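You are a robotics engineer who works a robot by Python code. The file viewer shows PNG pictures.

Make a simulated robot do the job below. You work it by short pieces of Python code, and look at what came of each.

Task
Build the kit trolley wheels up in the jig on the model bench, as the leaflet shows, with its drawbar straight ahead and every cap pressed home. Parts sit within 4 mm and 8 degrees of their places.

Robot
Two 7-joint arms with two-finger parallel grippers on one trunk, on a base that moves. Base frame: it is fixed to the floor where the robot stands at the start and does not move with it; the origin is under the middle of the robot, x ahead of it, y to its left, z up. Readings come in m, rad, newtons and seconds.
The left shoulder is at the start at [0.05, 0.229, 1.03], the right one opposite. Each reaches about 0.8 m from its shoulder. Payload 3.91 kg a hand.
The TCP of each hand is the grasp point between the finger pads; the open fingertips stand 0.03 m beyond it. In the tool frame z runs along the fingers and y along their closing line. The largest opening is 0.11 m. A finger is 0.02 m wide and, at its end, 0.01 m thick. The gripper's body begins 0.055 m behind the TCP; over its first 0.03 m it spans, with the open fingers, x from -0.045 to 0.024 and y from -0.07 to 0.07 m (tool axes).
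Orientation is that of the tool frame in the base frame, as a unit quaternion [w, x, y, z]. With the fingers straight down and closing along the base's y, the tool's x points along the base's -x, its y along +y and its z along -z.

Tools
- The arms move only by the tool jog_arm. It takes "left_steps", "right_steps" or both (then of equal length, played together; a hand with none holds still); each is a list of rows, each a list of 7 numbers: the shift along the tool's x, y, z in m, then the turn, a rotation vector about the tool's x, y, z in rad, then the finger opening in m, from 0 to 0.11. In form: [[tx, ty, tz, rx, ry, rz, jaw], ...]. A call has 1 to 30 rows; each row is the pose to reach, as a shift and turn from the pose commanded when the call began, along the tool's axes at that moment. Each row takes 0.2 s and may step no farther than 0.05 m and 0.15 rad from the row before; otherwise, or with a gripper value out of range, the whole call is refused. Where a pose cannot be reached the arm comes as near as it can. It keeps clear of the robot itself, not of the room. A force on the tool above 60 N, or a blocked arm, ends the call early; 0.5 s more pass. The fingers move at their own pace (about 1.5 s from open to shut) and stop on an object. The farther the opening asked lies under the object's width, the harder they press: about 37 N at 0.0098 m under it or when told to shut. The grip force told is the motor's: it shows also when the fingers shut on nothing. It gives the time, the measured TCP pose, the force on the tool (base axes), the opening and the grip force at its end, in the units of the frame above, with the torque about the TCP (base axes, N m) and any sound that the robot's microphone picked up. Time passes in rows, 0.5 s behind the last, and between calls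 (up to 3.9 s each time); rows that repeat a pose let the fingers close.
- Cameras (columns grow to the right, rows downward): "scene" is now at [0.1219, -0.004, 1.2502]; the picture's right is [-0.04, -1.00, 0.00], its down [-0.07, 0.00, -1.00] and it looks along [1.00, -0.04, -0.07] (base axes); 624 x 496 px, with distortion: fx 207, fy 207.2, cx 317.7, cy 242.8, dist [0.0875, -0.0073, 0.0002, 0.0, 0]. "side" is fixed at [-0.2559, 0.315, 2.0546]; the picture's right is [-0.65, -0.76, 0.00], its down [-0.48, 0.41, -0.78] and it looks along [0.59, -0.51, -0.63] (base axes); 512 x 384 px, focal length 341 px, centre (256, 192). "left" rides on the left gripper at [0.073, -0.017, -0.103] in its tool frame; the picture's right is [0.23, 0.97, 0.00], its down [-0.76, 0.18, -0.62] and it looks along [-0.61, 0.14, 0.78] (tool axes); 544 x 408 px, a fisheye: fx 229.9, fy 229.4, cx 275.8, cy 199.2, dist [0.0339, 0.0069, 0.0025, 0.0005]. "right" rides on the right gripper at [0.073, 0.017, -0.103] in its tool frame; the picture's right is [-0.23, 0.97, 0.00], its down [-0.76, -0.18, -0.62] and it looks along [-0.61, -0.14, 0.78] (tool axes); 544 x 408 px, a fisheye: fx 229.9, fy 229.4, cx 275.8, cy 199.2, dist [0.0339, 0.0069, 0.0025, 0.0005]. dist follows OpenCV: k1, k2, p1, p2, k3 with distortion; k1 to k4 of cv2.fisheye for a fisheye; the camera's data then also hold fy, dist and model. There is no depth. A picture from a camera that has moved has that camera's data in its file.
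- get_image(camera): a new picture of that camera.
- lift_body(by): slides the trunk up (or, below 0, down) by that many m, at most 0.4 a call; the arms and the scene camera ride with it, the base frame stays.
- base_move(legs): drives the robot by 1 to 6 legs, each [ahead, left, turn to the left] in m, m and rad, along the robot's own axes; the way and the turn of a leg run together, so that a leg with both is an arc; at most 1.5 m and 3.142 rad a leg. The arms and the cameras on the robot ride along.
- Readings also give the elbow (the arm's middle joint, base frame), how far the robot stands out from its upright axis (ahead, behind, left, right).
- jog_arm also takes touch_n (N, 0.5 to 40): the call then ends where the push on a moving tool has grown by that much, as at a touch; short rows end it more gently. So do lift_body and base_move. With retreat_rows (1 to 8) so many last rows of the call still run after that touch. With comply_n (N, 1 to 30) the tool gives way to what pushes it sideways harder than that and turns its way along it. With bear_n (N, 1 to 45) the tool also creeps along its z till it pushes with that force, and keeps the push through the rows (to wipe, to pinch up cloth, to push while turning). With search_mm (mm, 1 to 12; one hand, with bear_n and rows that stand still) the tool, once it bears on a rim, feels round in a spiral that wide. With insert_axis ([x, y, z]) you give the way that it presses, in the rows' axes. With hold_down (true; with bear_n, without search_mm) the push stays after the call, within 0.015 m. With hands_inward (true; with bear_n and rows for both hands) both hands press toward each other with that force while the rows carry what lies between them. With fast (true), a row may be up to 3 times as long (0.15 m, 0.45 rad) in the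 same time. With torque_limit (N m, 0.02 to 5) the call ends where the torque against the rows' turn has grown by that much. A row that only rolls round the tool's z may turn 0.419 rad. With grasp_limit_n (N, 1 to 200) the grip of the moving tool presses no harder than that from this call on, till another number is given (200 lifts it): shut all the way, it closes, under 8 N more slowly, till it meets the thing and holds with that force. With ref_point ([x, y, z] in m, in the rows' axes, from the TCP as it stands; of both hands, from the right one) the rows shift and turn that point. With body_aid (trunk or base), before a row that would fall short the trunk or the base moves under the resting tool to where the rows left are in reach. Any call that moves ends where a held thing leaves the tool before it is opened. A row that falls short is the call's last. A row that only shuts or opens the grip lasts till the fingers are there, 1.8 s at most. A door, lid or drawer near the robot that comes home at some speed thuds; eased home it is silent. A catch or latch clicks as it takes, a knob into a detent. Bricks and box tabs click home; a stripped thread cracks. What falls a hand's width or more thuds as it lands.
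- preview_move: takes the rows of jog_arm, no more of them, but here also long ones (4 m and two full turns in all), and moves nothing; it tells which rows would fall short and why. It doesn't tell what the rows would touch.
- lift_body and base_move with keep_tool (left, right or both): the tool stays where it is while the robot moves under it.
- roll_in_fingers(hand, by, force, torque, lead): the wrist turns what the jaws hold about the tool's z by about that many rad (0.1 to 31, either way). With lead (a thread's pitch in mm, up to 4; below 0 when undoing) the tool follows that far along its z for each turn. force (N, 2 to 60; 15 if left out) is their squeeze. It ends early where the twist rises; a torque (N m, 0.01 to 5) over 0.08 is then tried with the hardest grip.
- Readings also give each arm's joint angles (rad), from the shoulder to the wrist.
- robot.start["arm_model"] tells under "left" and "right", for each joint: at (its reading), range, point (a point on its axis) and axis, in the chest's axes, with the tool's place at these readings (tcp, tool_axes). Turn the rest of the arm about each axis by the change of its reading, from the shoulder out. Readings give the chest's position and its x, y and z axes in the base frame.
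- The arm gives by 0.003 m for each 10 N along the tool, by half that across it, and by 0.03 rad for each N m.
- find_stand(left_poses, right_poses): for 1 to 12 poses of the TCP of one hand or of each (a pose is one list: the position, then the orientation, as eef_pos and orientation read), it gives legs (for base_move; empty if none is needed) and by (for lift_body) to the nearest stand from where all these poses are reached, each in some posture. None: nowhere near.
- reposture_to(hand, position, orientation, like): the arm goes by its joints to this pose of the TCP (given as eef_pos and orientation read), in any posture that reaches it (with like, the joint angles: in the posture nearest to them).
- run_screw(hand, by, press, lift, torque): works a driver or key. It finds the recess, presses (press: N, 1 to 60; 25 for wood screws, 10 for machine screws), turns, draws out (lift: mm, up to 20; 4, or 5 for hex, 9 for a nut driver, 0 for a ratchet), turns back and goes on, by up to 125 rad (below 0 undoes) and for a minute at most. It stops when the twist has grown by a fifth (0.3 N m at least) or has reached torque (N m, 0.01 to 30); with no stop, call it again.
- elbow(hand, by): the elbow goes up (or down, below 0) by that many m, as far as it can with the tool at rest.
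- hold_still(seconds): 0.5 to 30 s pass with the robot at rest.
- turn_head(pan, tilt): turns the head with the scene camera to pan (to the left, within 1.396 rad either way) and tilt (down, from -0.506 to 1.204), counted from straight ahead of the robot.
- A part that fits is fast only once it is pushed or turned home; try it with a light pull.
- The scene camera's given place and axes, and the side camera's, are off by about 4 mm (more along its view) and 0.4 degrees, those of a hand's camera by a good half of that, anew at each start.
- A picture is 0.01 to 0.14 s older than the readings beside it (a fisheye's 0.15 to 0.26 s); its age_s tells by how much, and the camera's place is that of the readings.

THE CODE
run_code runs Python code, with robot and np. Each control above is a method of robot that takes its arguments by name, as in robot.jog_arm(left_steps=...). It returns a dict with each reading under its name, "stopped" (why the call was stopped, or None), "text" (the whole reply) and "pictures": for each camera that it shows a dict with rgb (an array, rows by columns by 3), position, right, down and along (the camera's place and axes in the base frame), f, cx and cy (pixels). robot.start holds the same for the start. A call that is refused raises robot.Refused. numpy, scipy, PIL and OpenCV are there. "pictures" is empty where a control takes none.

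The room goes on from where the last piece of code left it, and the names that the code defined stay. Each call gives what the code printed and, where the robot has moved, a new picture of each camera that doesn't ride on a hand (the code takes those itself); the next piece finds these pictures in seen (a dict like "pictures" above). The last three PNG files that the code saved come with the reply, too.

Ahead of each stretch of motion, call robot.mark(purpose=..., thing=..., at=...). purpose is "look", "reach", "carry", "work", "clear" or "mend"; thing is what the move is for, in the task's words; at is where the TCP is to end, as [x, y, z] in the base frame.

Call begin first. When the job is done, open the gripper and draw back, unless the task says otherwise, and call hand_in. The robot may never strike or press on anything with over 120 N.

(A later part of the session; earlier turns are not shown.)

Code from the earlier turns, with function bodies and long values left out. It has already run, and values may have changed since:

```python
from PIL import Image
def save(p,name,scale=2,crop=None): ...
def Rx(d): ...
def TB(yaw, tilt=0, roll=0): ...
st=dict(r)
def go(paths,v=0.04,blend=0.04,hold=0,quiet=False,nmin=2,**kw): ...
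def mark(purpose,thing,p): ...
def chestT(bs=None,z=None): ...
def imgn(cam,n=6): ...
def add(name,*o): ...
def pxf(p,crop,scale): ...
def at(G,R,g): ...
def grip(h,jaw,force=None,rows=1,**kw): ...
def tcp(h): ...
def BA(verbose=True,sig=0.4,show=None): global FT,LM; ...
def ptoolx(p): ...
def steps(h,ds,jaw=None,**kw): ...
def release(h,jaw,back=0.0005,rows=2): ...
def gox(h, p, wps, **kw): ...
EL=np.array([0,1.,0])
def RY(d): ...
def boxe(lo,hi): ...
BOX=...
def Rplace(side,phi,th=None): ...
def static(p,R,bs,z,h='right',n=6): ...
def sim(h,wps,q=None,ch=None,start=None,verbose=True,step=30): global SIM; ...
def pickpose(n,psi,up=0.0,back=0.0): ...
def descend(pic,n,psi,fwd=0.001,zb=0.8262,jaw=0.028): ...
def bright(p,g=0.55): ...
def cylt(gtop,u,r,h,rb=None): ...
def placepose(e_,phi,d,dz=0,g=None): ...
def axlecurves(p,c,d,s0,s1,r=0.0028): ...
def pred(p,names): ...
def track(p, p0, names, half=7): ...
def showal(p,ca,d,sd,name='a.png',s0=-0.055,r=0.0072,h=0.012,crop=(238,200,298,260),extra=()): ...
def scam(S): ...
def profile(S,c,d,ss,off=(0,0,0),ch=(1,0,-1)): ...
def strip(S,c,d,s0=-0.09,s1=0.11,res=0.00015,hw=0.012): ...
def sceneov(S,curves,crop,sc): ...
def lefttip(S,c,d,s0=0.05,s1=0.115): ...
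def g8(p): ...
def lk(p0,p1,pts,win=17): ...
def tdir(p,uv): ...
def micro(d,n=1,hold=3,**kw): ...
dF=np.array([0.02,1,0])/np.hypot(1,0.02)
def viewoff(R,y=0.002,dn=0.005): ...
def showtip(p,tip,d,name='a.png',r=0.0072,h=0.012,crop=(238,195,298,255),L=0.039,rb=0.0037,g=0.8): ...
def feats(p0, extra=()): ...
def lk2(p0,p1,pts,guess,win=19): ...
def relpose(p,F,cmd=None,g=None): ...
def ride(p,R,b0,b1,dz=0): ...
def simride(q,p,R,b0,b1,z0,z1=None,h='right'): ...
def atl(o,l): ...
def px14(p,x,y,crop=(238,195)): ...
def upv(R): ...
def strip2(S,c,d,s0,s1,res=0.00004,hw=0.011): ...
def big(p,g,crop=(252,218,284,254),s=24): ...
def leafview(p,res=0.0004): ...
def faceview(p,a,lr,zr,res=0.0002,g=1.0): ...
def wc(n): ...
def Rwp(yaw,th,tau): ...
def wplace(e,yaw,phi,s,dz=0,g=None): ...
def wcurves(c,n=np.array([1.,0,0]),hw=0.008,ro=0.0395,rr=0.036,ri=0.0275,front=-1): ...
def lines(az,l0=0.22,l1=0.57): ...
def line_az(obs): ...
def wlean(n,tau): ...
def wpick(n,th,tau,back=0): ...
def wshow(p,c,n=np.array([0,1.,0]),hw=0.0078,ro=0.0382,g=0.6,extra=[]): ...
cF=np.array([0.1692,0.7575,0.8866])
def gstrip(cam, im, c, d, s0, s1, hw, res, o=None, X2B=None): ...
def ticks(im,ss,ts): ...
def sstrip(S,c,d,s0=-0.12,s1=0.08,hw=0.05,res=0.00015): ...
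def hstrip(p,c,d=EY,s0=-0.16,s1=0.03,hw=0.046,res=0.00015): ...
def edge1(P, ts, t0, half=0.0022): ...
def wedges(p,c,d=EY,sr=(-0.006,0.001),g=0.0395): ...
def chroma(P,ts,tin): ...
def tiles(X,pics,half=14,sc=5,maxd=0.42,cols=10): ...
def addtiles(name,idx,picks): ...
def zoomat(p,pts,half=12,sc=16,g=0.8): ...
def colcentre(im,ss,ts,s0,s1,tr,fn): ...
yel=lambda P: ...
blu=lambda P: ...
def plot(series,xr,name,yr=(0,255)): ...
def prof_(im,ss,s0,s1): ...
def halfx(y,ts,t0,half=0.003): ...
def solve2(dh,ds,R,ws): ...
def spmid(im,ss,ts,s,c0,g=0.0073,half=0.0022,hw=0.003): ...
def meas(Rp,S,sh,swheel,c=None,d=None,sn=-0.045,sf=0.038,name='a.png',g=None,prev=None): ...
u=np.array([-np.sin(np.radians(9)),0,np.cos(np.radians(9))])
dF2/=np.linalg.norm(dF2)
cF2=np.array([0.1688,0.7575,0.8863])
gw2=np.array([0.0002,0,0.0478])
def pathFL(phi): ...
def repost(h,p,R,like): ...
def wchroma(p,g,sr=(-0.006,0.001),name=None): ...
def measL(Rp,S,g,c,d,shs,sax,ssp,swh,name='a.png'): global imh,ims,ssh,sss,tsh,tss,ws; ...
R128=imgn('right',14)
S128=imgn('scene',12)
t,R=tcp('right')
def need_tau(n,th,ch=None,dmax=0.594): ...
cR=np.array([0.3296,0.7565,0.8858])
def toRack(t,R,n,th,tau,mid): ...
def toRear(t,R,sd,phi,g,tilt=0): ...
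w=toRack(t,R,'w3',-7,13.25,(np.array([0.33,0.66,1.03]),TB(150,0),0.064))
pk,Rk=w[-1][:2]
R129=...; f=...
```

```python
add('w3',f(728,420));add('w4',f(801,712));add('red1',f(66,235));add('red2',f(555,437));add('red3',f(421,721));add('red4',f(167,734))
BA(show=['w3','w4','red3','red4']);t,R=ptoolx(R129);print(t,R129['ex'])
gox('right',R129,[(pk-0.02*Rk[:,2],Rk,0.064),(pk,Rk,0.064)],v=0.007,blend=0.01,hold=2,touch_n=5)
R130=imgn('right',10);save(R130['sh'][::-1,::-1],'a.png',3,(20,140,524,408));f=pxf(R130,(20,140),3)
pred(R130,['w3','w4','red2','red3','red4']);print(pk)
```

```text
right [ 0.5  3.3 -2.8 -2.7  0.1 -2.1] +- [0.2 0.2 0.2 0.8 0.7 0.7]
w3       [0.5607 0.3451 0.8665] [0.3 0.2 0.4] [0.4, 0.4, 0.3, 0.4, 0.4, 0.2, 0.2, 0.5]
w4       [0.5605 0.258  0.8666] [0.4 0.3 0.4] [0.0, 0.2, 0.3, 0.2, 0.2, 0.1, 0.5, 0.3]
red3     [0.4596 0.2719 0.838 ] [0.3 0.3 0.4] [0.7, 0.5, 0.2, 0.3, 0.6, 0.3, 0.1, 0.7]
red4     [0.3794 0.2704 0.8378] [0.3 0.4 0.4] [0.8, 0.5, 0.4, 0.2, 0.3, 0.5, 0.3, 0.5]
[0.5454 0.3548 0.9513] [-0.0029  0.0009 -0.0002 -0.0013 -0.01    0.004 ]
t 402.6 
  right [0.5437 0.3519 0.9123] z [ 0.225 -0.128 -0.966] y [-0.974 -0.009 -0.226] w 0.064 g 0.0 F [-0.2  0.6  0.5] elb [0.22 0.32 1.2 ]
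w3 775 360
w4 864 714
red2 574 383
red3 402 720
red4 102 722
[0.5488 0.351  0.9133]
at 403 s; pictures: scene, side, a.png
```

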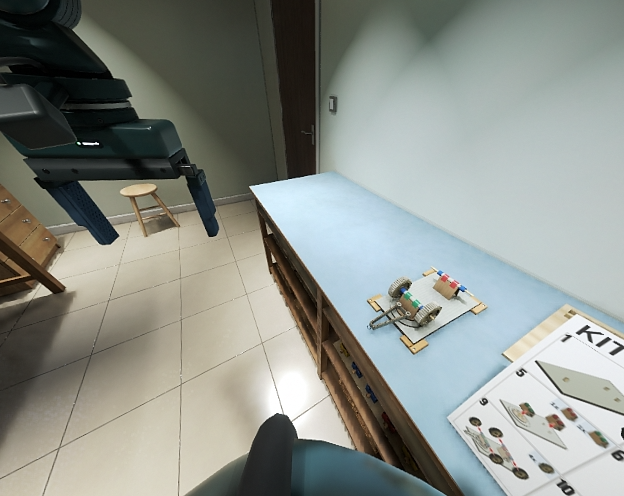

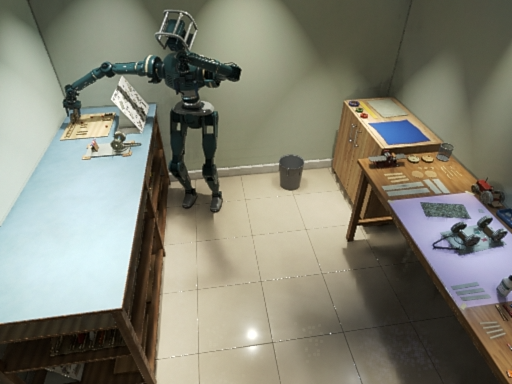

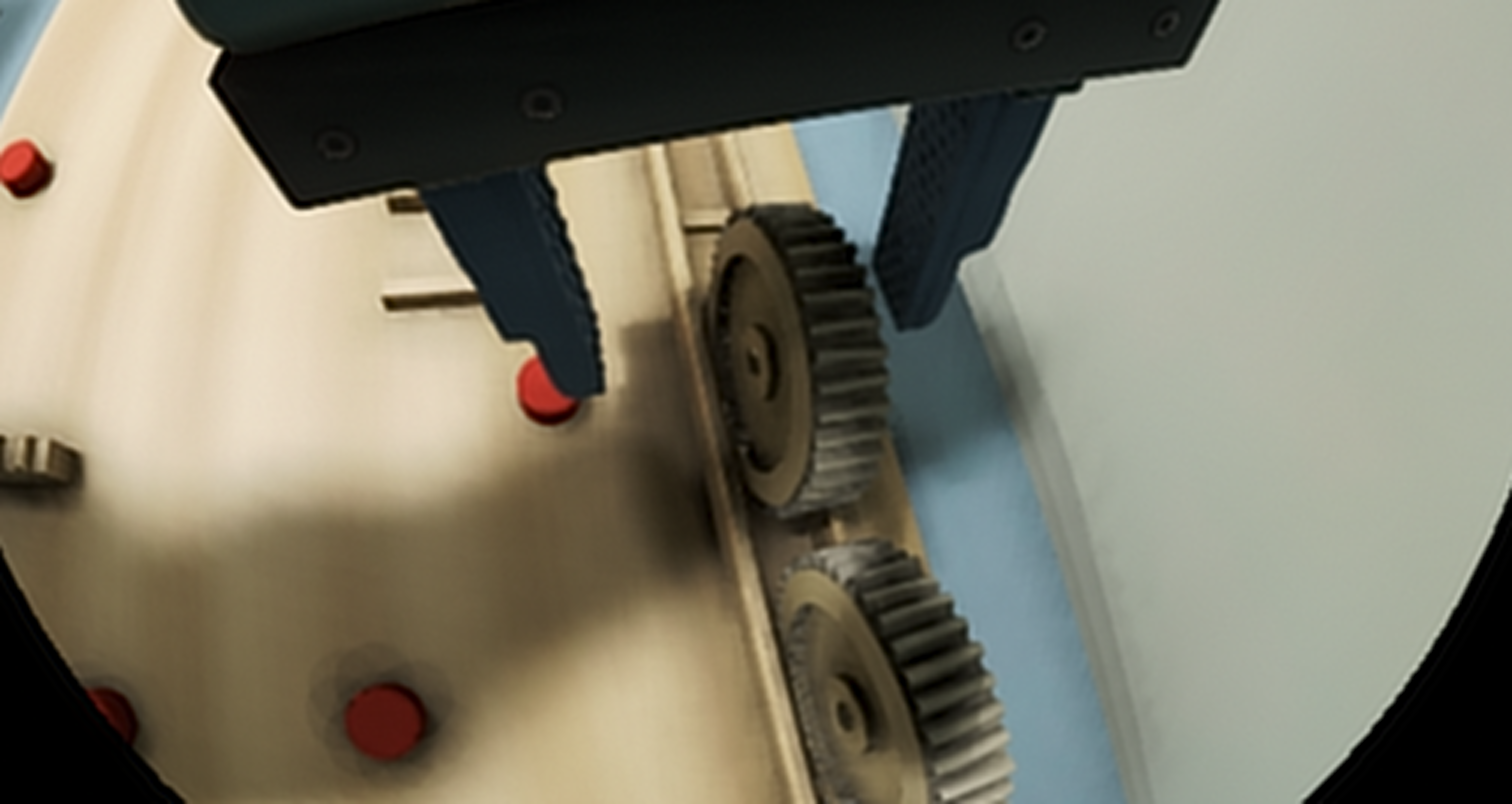

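```python
add('w3',f(754,362));add('w4',f(844,713));add('red3',f(383,724));add('red1',f(20,162))
BA(verbose=False);t,R=ptoolx(R130);gw3=R.T@(wlean('w3',13.25)-t-[0.0007,0,0]);print(gw3,R130['ex']);gw3[1]=0
grip('right',0.0,force=16,rows=1)
t,R=tcp('right');w=toRear(t,R,1,8,gw3)
q=sim('right',w)
if SIM['ok'] and 0.017<st['right_width']<0.0205:
    mark('carry','wheel',w[-1][0])
    steps('right',[u*s for s in(0.002,0.005,0.009,0.015,0.023,0.035)])
    if 0.017<st['right_width']<0.0188:
        go({'right':[(p,R_,0.0) for p,R_ in w[1:-1]]},v=0.035,hold=3)
        R131=imgn('right',14);S131=imgn('scene',12);save(R131['sh'][::-1,::-1],'a.png',3,(20,140,524,408));f=pxf(R131,(20,140),3)
        pred(R131,['sFR','sFL','sBR','sBL','stF','stB']);print(chestT()[0],st['right_joint angles'])
        ims,sss,tss,ws=sstrip(S131,cR,EL);imh,ssh,tsh,wh=hstrip(R131,gw3,s0=-0.17)
        Image.fromarray(np.vstack([ticks(ims,sss,tss)[:,:1330],ticks(imh,ssh,tsh)[:,:1330]])).save('b.png')
```

```text
[ 0.0001 -0.0011  0.0478] [-0.003  -0.     -0.0001 -0.003  -0.0123  0.004 ]
t 405.6 
  right [0.5434 0.3514 0.9123] z [ 0.224 -0.124 -0.967] y [-0.974 -0.005 -0.225] w 0.0186 g 13.6 F [ 2.2 -0.4  1.8] elb [0.22 0.33 1.21]
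right err 0.0000 {'leaf': 0.034, 'wall': 0.156, 'back': 0.1, 'bench': 0.134, 'obj': 0.063} margin 0.40 dq 0.13 q4 0.71 q6 1.01 q [ 1.24  1.16 -1.41  1.12 -1.5   1.45  1.16] elb [0.23 0.44 1.18]
t 407.3 
  right [0.5381 0.3523 0.9457] z [ 0.225 -0.128 -0.966] y [-0.974 -0.006 -0.226] w 0.0182 g 14.3 F [ 0.1 -0.2  0.6] elb [0.22 0.3  1.22]
t 411.9 
  right [0.3361 0.6658 0.9345] z [-0.14  -0.001 -0.99 ] y [ 0.005 -1.     0.001] w 0.0182 g 14.1 F [ 0.6 -1.2 -0.3] elb [0.23 0.4  1.18]
sFR 670 71
sFL 948 35
sBR 829 647
sBL 1276 468
stF 466 76
stB 419 323
[-0.3058  0.4412  1.2218] [1.159, 1.29, -1.347, 1.262, -1.496, 1.428, 1.159]
at 412 s; pictures: scene, side, a.png, b.png
```

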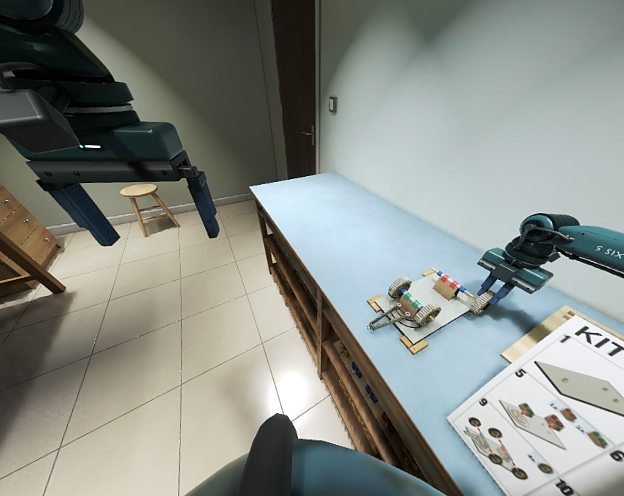

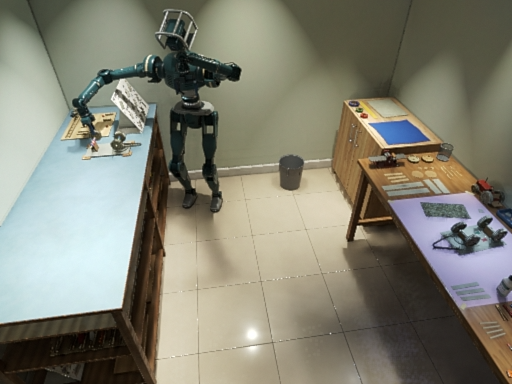

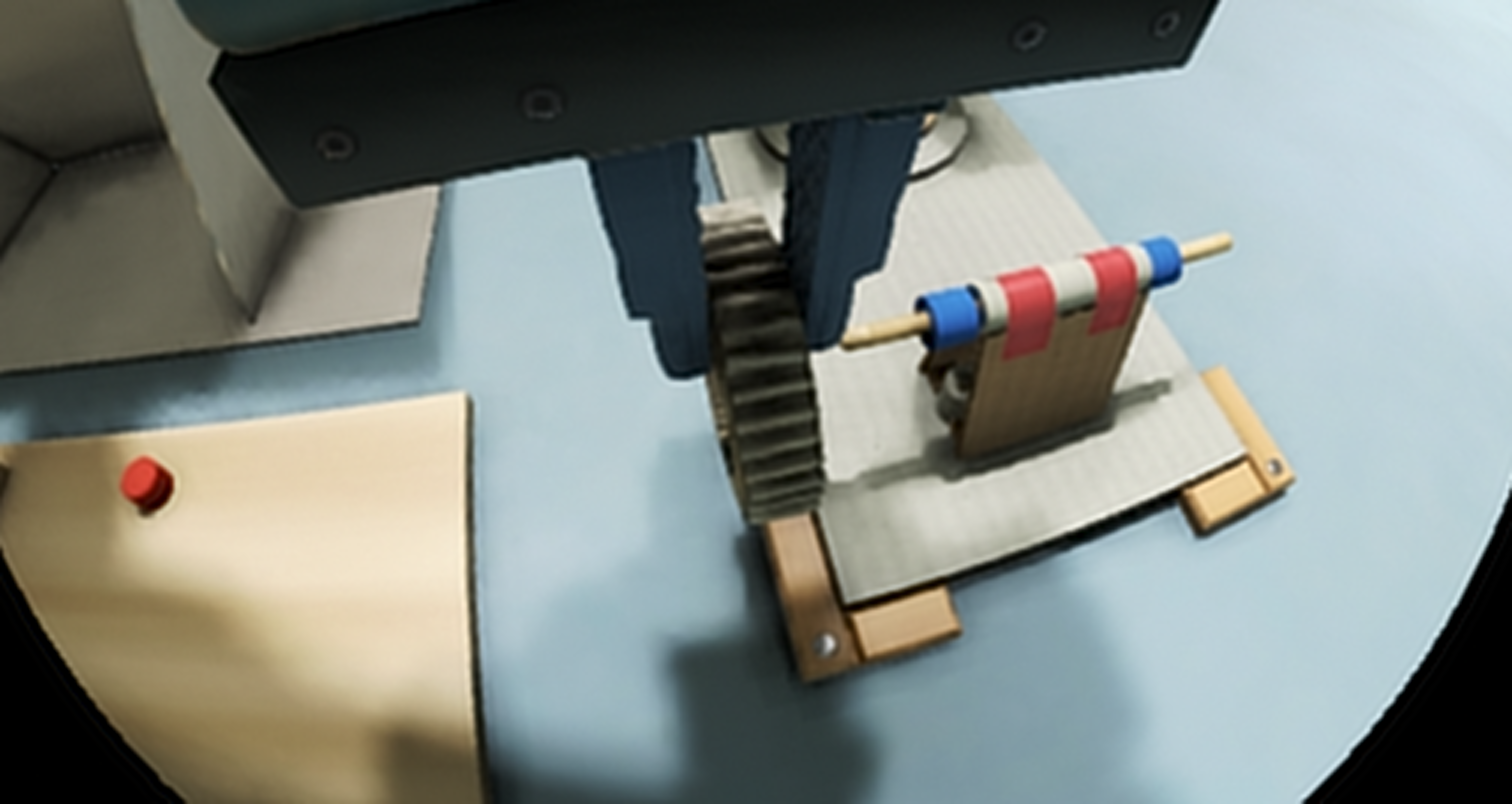

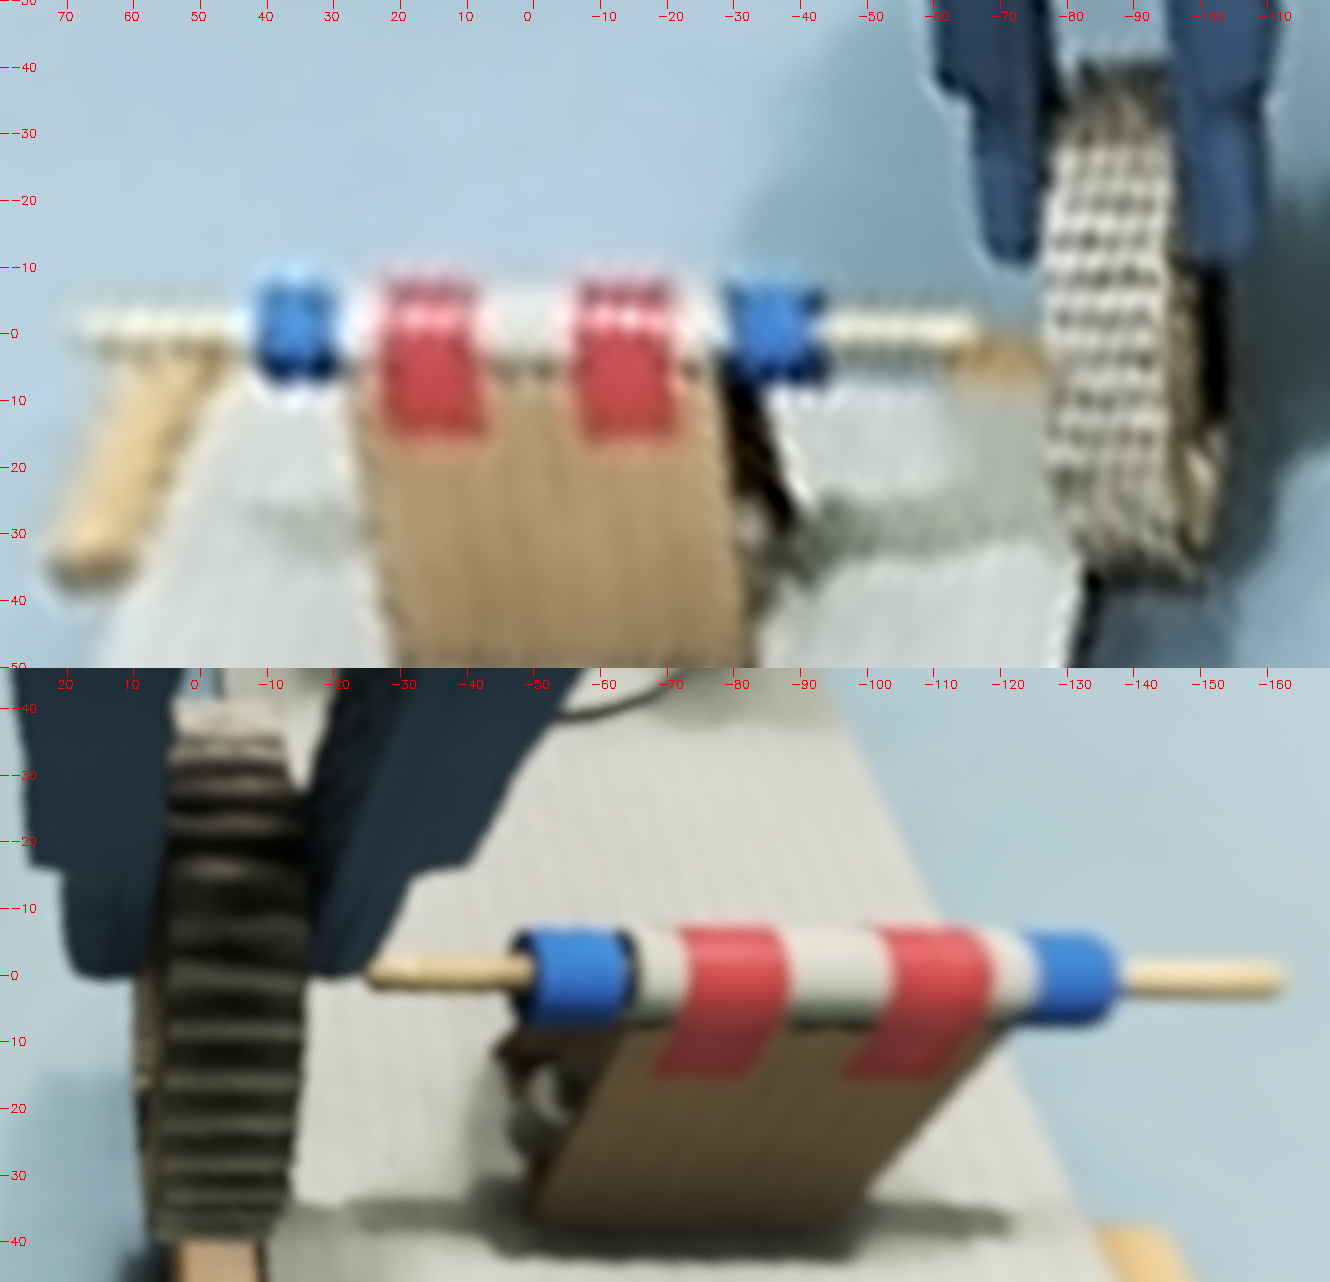

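```python
def measR(Rp,S,g,c,d,shs,shf,ssp,swh,name='a.png'):
    global imh,ssh,tsh,ims,sss,tss,ws
    ims,sss,tss,ws=sstrip(S,c,d);imh,ssh,tsh,wh=hstrip(Rp,g,s0=-0.17)
    Image.fromarray(np.vstack([ticks(ims,sss,tss)[:,:1330],ticks(imh,ssh,tsh)[:,:1330]])).save(name)
    for fn in(lambda:print('hand spacer near',np.round(spmid(imh,ssh,tsh,shs,0.0),2),'far',np.round(spmid(imh,ssh,tsh,shf,0.0),2)),
              lambda:print('hand axle',colcentre(imh,ssh,tsh,shs+0.010,shs+0.018,(-0.0055,0.0055),yel)),
              lambda:print('hand wheel bottom %.2f'%(halfx(prof_(imh,ssh,-0.007,0.0)[:,0],tsh,0.0398,0.002)*1e3)),
              lambda:print('scene spacer near',np.round(spmid(ims,sss,tss,ssp,0,half=0.003),2),'far',np.round(spmid(ims,sss,tss,0.0355,0,half=0.003),2)),
              lambda:print('scene wheel top %.2f'%(halfx(prof_(ims,sss,swh-0.001,swh+0.006)[:,1],tss,-0.040)*1e3)),
              lambda:print('scene wheel bottom %.2f'%(halfx(prof_(ims,sss,swh-0.005,swh+0.003)[:,1],tss,0.0385,0.0025)*1e3))):
        try: fn()
        except Exception as e: print('fail',e)
measR(R131,S131,gw3,cR,EL,-0.056,-0.131,-0.036,-0.090);wchroma(R131,gw3,(-0.003,-0.0005));print(ws)
add('sBR',f(826,645));add('sBL',f(1275,467));add('stB',f(418,321));add('red1',f(143,479))
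BA(verbose=False);t,R=ptoolx(R131);print(R131['ex'],'wheel',t+R@gw3)
P=prof_(imh,ssh,-0.003,-0.0005);P2=prof_(imh,ssh,-0.009,-0.005);plot([(tsh*1e3,P[:,k]) for k in range(3)]+[(tsh*1e3,P2[:,k]) for k in range(3)],(-46,46),'b.png')
```

```text
hand spacer near [0.47 7.28] far [0.91 7.01]
hand axle (np.float64(0.21), np.float64(4.24))
hand wheel bottom 39.86
scene spacer near [0.38 7.43] far [0.09 7.33]
scene wheel top -40.89
scene wheel bottom 38.94
wheel edges -39.72 40.49 mid 0.39 half 40.11
[-0.6512  0.     -0.7589]
[-0.0008 -0.0003 -0.0007  0.002   0.0039 -0.0036] wheel [0.3301 0.6653 0.8864]
at 412 s; pictures: a.png, b.png
```

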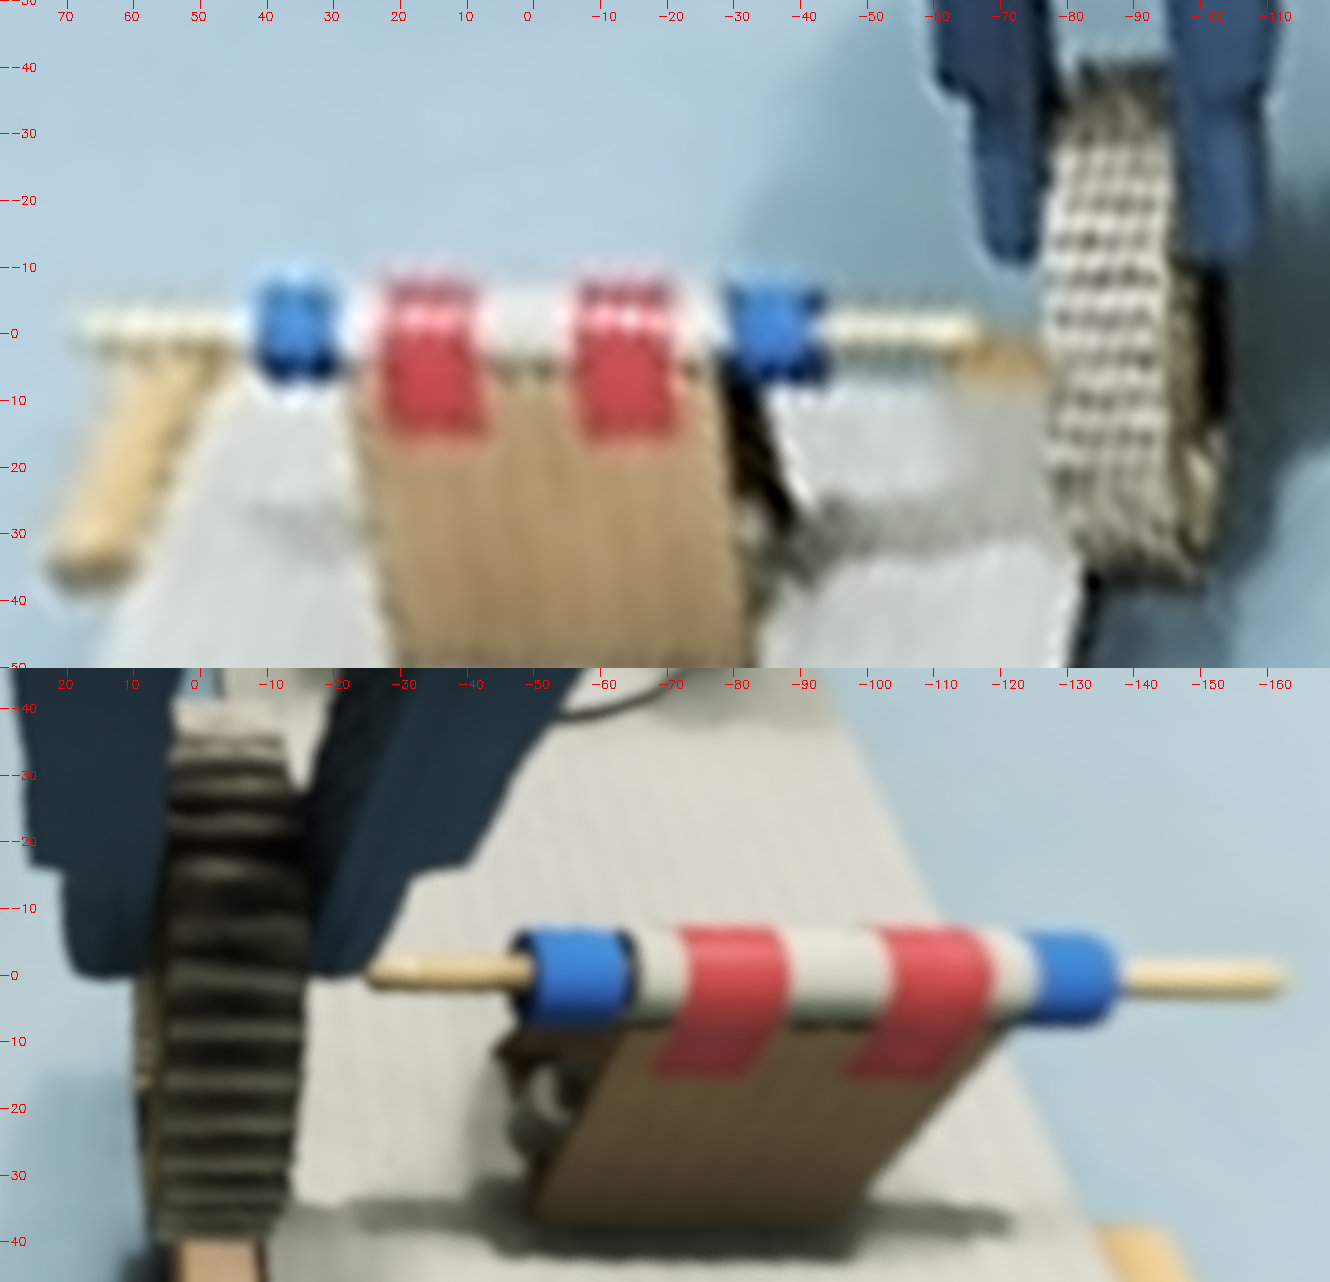

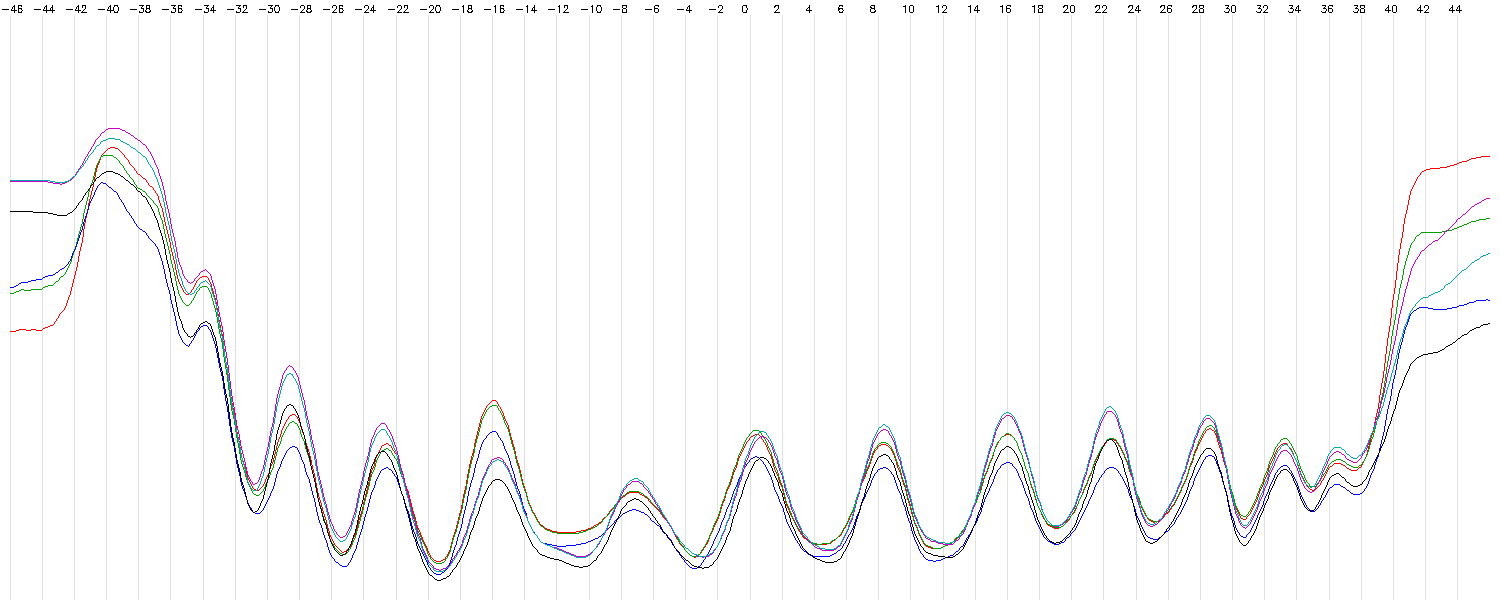

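```python
d=solve2(0.0003,0.0013,tcp('right')[1],ws)+0.0143*EL;print(d)
steps('right',[d*[min(1,k/3),k/5,min(1,k/3)] for k in range(1,6)]+[d]*4)
R132=imgn('right',14);S132=imgn('scene',12)
measR(R132,S132,gw3,cR,EL,-0.042,-0.117,-0.036,-0.076)
```

```text
[-0.0005  0.0143 -0.0013]
t 413.8 
  right [0.3354 0.6803 0.9332] z [-0.14  -0.001 -0.99 ] y [ 0.005 -1.     0.001] w 0.0182 g 14.0 F [ 0.1  0.2 -0.3] elb [0.24 0.41 1.18]
hand spacer near [0.8 7.3] far [1.26 7.16]
hand axle (np.float64(0.31), np.float64(4.56))
hand wheel bottom 39.83
scene spacer near [0.3  7.52] far [0.05 7.34]
scene wheel top -39.94
scene wheel bottom 38.36
at 414 s; pictures: scene, side, a.png
```

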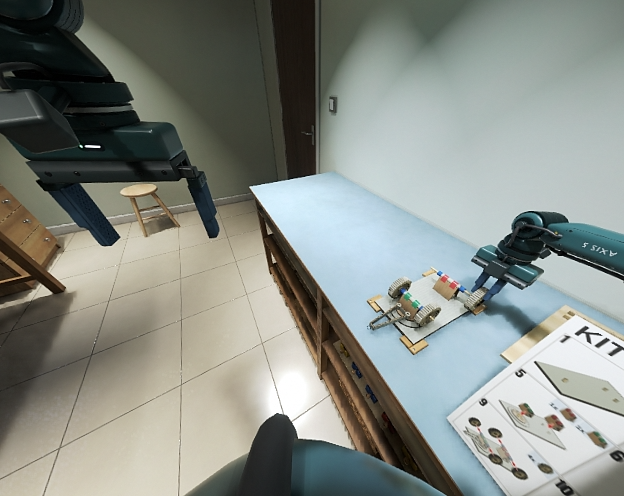

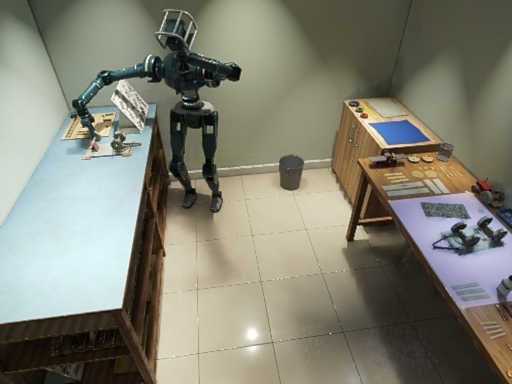

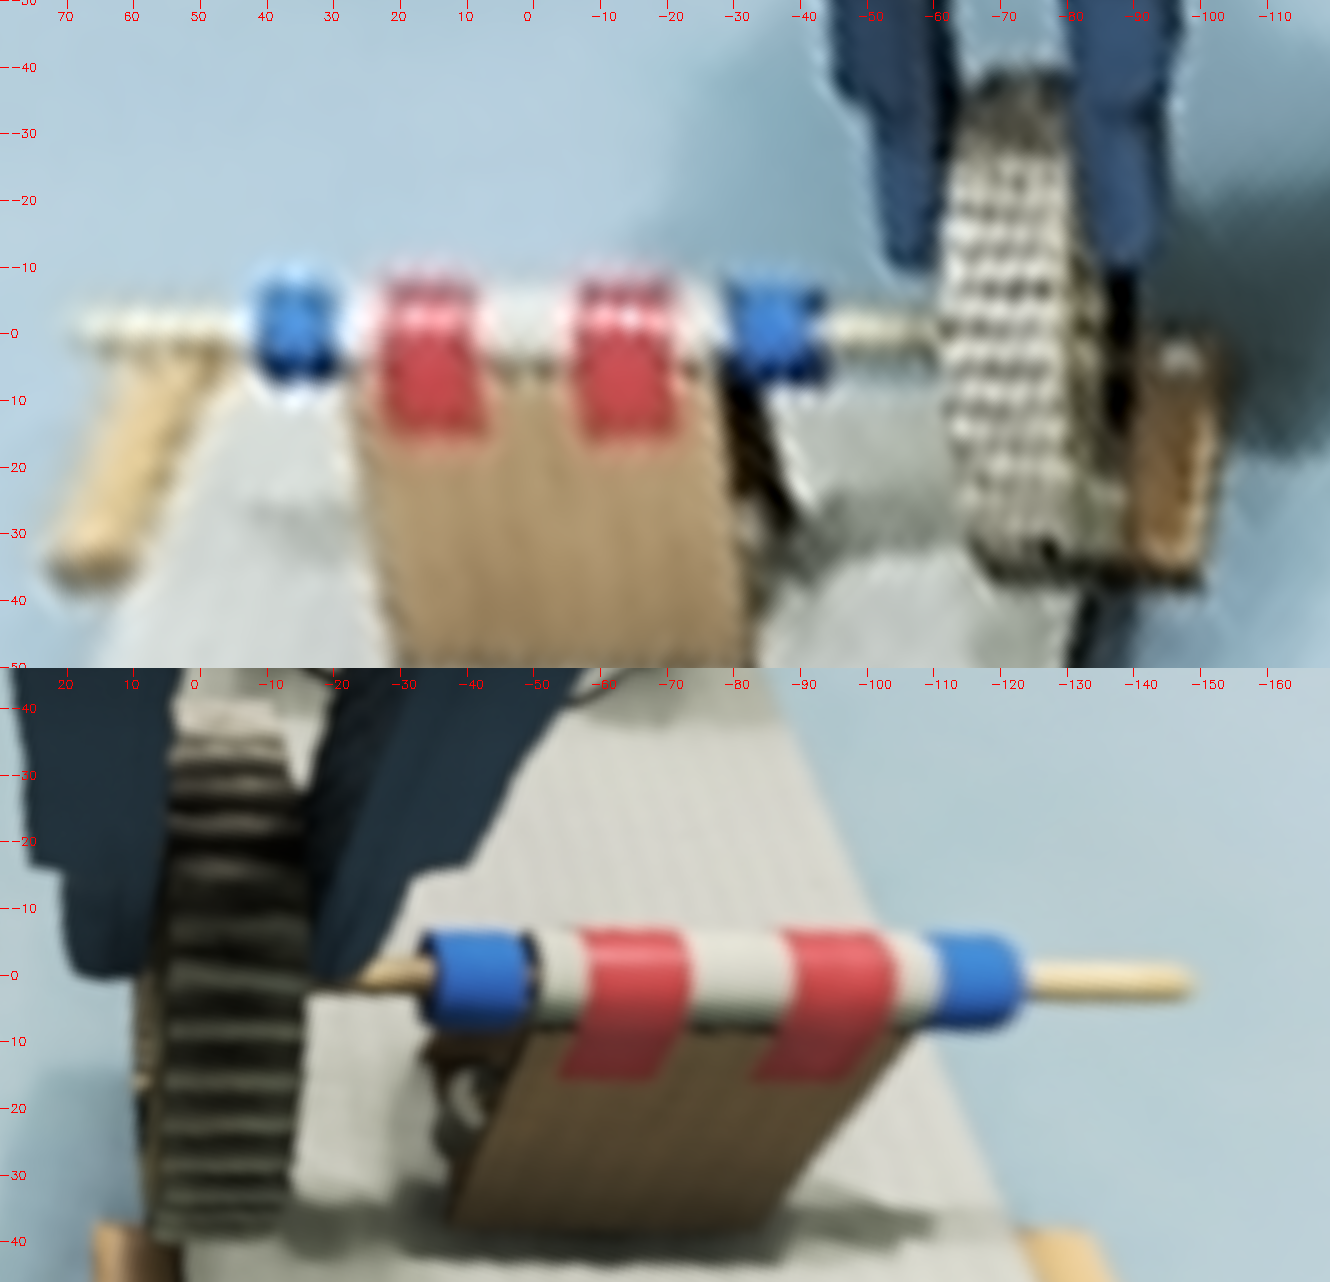

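```python
e=solve2(0.0005,0.0004,tcp('right')[1],ws);print(e)
steps('right',[e,e]+[e+EL*0.001*k for k in range(1,13)]+[e+EL*0.012]*3,touch_n=4)
R133=imgn('right',14);S133=imgn('scene',12)
measR(R133,S133,gw3,cR,EL,-0.031,-0.105,-0.036,-0.064)
```

```text
[ 0.0002  0.     -0.0007]
t 417.4 
  right [0.3356 0.6927 0.9331] z [-0.139 -0.002 -0.99 ] y [ 0.005 -1.     0.001] w 0.0182 g 14.3 F [-0.4 -0.   0.3] elb [0.23 0.43 1.17]
hand spacer near [0.35 7.08] far [1.15 7.18]
hand axle (np.float64(2.14), np.float64(2.57))
hand wheel bottom 39.81
scene spacer near [0.55 7.58] far [0.11 7.33]
scene wheel top -39.16
scene wheel bottom 39.15
at 417 s; pictures: scene, side, a.png
```

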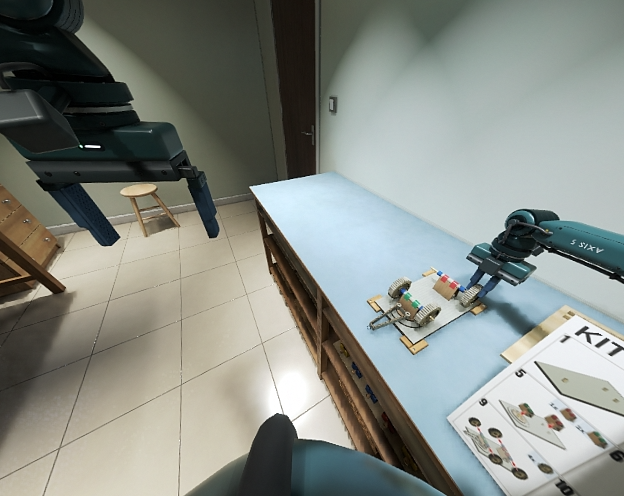

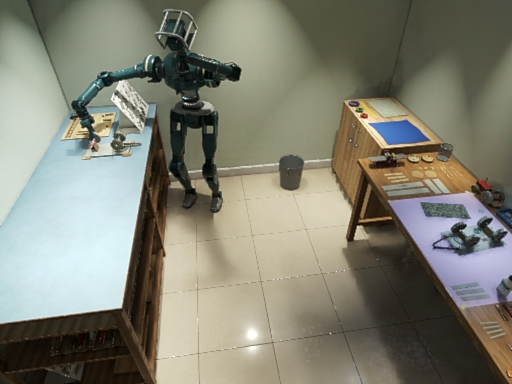

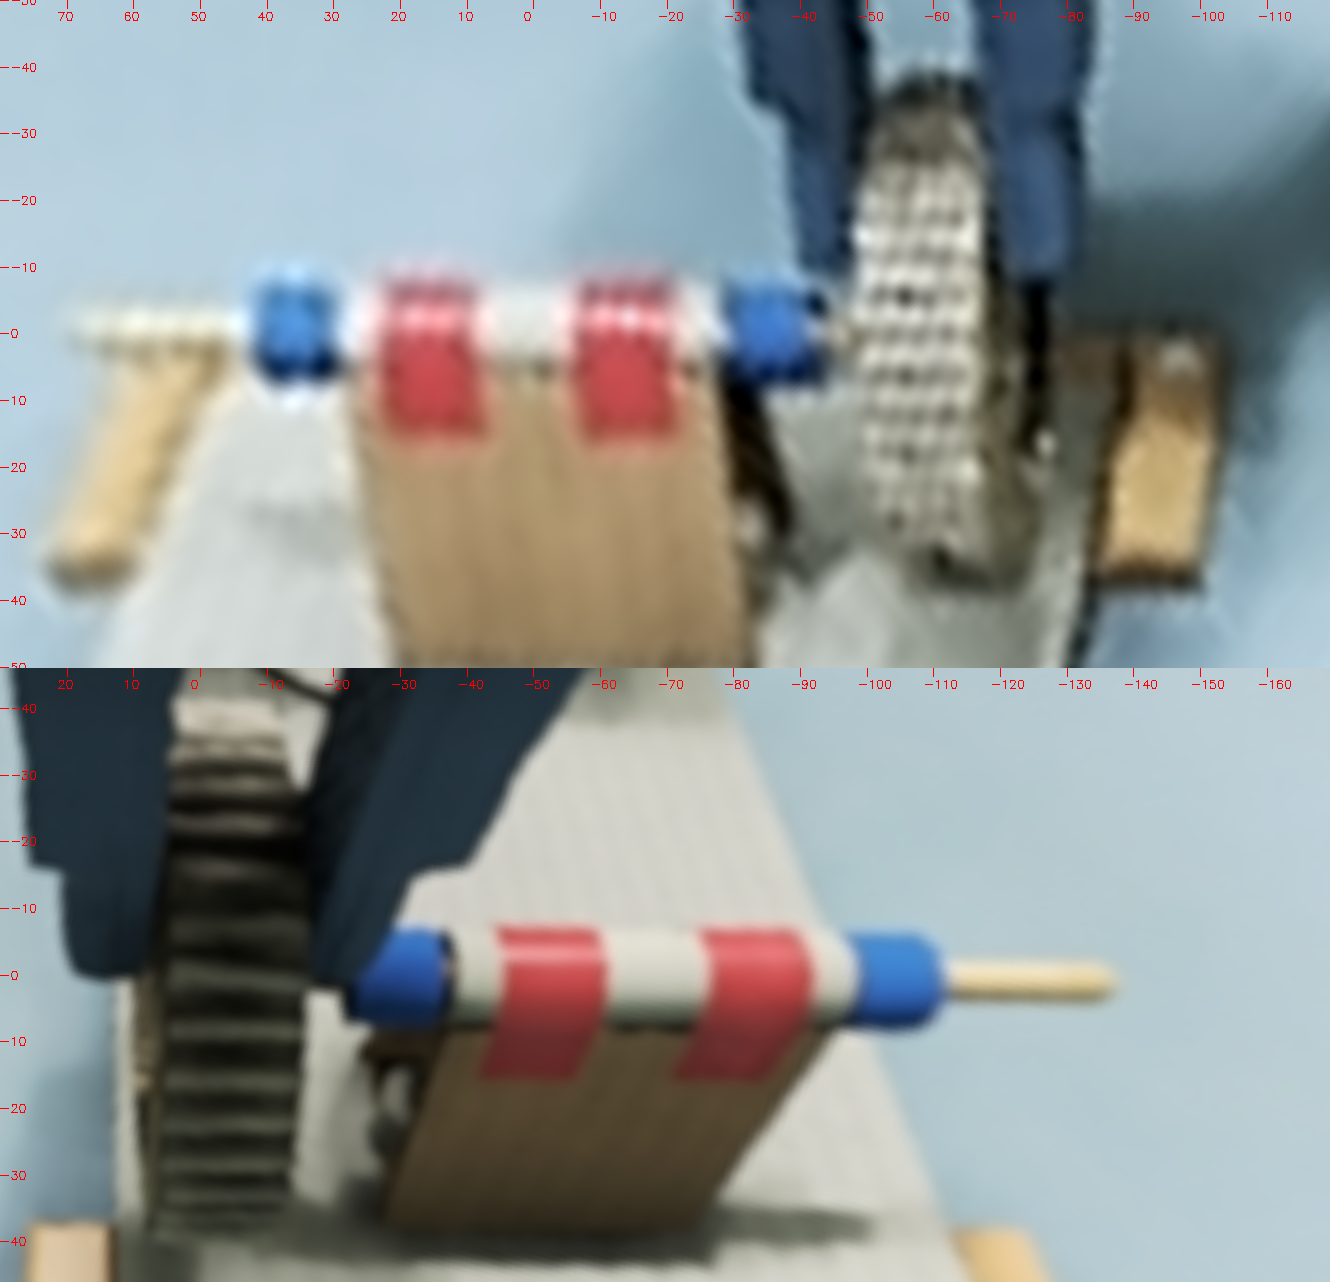

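```python
steps('right',[EL*0.0142*k/8 for k in range(1,9)]+[EL*0.0142]*2,touch_n=3)
R134=imgn('right',14);S134=imgn('scene',12)
measR(R134,S134,gw3,cR,EL,-0.02,-0.091,-0.031,-0.049)
BOX['wRR']=((0.289,0.697,0.846),(0.370,0.717,0.926))
t,R=tcp('right');print([(th,need_tau('w4',th)) for th in(-10,-15,-20)])
w=toRack(t,R,'w4',-15,15,(np.array([0.42,0.52,1.02]),TB(130,0),0.068));q=sim('right',w)
for phi in(-15,-5): sim('right',toRear(w[-1][0],w[-1][1],-1,phi,gw2),q=q,start=w[-1][:2])
```

```text
t 419.6 
  right [0.3357 0.7074 0.9333] z [-0.139 -0.002 -0.99 ] y [ 0.005 -1.     0.001] w 0.0182 g 14.2 F [-0.5  0.5 -0.5] elb [0.23 0.44 1.17]
hand spacer near [-2.26  9.9 ] far [0.75 7.21]
hand axle (np.float64(-3.27), np.float64(1.93))
hand wheel bottom 38.98
scene spacer near [-3.15  7.93] far [0.08 7.3 ]
scene wheel top -39.70
scene wheel bottom 38.77
[(-10, np.float64(15.5)), (-15, np.float64(15.25)), (-20, np.float64(15.25))]
right err 0.0000 {'leaf': 0.033, 'wall': 0.132, 'back': 0.098, 'bench': 0.122, 'obj': 0.052} margin 0.45 dq 0.18 q4 0.60 q6 0.91 q [ 1.08  1.57 -1.96  0.6  -1.14  0.91  1.86] elb [0.22 0.32 1.21]
right err 0.0000 {'leaf': 0.01, 'wall': 0.134, 'back': 0.099, 'bench': 0.13, 'obj': 0.06} margin 0.46 dq 0.17 q4 0.64 q6 0.93 q [ 1.25  0.92 -1.39  1.16 -1.98  1.4   1.49] elb [0.21 0.51 1.16]
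right err 0.0000 {'leaf': 0.013, 'wall': 0.135, 'back': 0.099, 'bench': 0.13, 'obj': 0.06} margin 0.43 dq 0.17 q4 0.64 q6 0.93 q [ 1.27  0.88 -1.35  0.97 -1.8   1.42  1.31] elb [0.21 0.52 1.16]
at 420 s; pictures: scene, side, a.png
```

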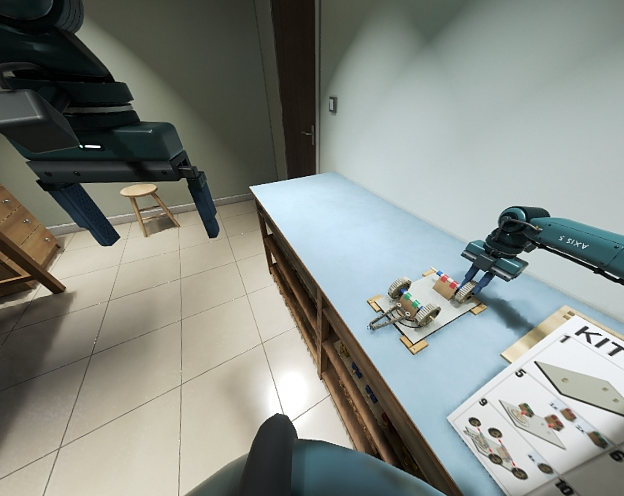

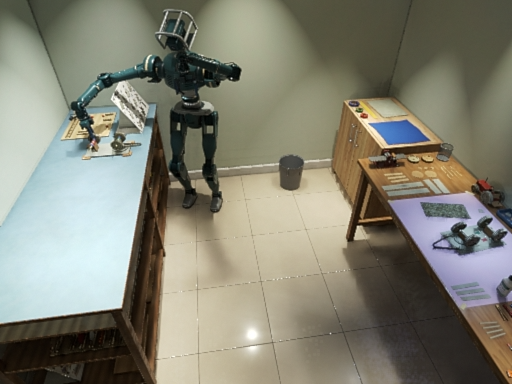

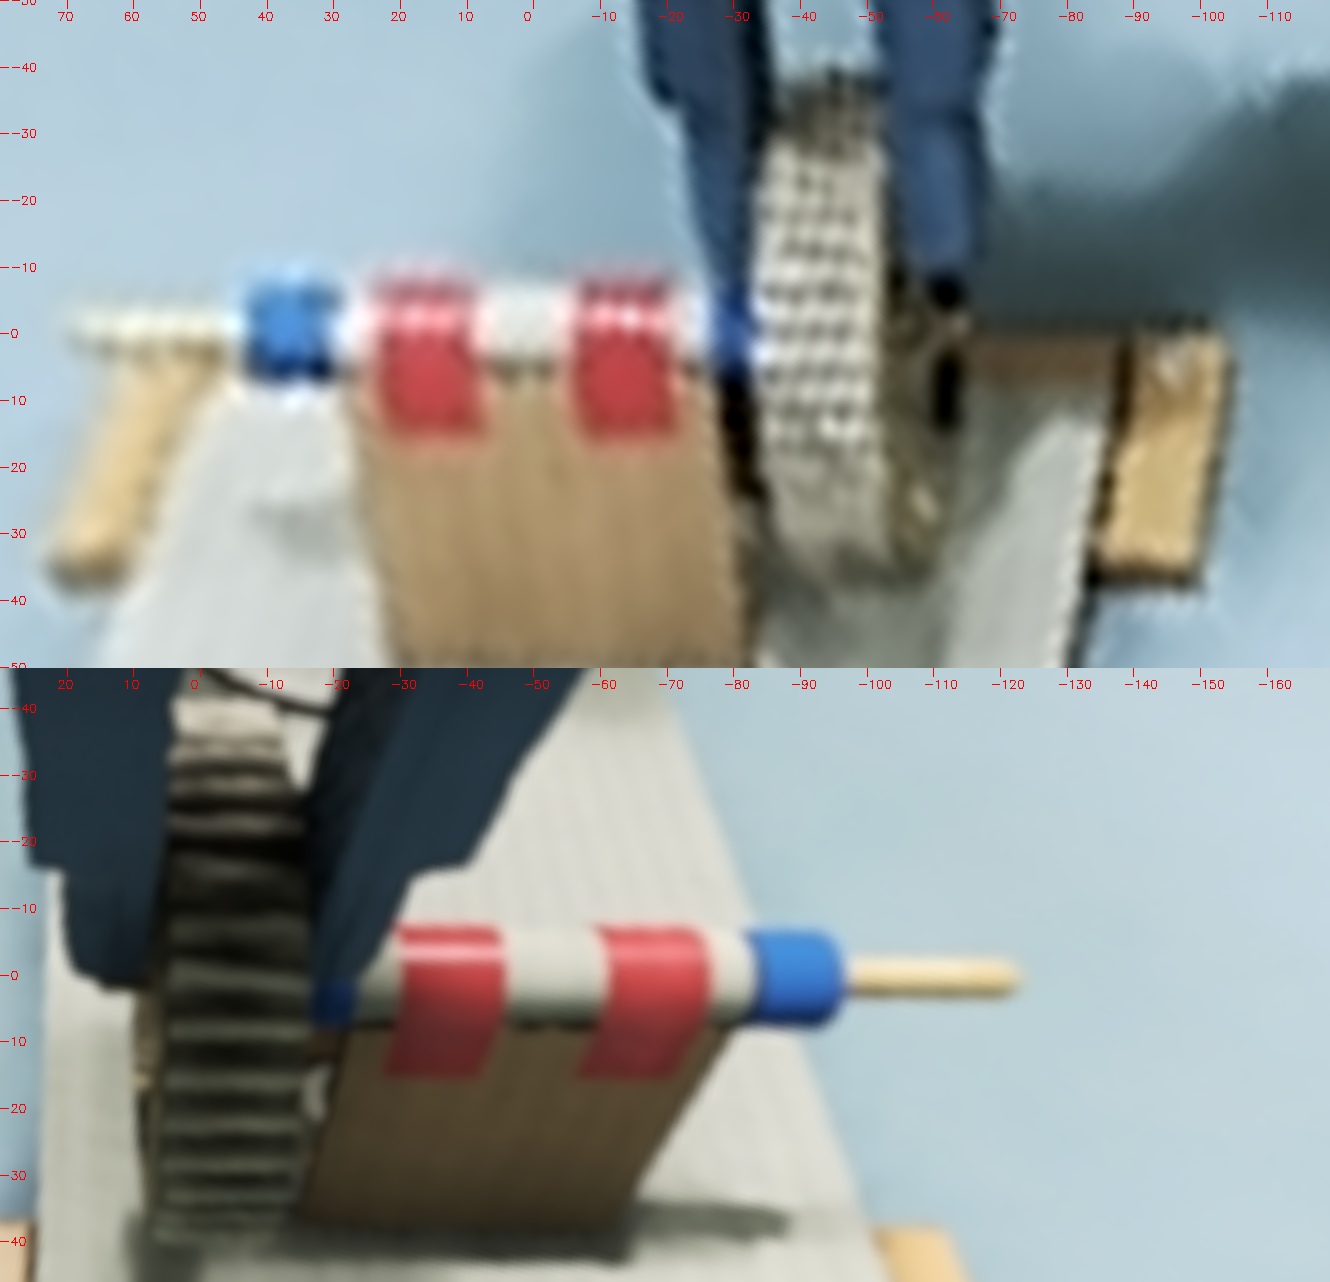

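```python
pk,Rk=w[-1][:2];w=[(p+([-0.003,0,0] if i>1 else 0),R_,j) for i,(p,R_,j) in enumerate(w)]
sim('right',w)
if SIM['ok']:
    mark('clear','wheel',w[0][0]);release('right',0.034,back=0.0,rows=2)
    mark('reach','wheel',pk)
    go({'right':w[:-1]},v=0.035,hold=2)
    R135=imgn('right',10);S135=imgn('scene',12);save(R135['sh'][::-1,::-1],'a.png',3,(20,140,524,408));f=pxf(R135,(20,140),3)
    pred(R135,['w4','red1','red2','red3','red4']);print(chestT()[0],st['right_joint angles'])
    Image.fromarray(np.vstack([ticks(*sstrip(S135,cF,dF,s0=-0.09,s1=0.11,hw=0.045)[:3]),ticks(*sstrip(S135,cR,EL,s0=-0.09,s1=0.11,hw=0.045)[:3])])).save('b.png')
```

```text
right err 0.0000 {'leaf': 0.033, 'wall': 0.13, 'back': 0.101, 'bench': 0.122, 'obj': 0.053} margin 0.45 dq 0.17 q4 0.64 q6 0.91 q [ 1.1   1.59 -1.96  0.64 -1.18  0.91  1.88] elb [0.22 0.31 1.21]
t 420.6 
  right [0.3357 0.7074 0.9333] z [-0.139 -0.002 -0.99 ] y [ 0.005 -1.     0.001] w 0.0339 g 0.1 F [-0.6  0.1 -0.6] elb [0.23 0.44 1.17]
t 425.5 
  right [0.5341 0.2791 0.9413] z [ 0.245 -0.258 -0.935] y [-0.967  0.002 -0.254] w 0.0641 g 0.0 F [-0.7  0.   0. ] elb [0.21 0.28 1.22]
w4 767 404
red1 99 15
red2 554 170
red3 416 422
red4 171 444
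[-0.3066  0.4398  1.2188] [1.176, 1.705, -1.785, 0.808, -1.454, 1.025, 1.998]
at 426 s; pictures: scene, side, a.png, b.png
```

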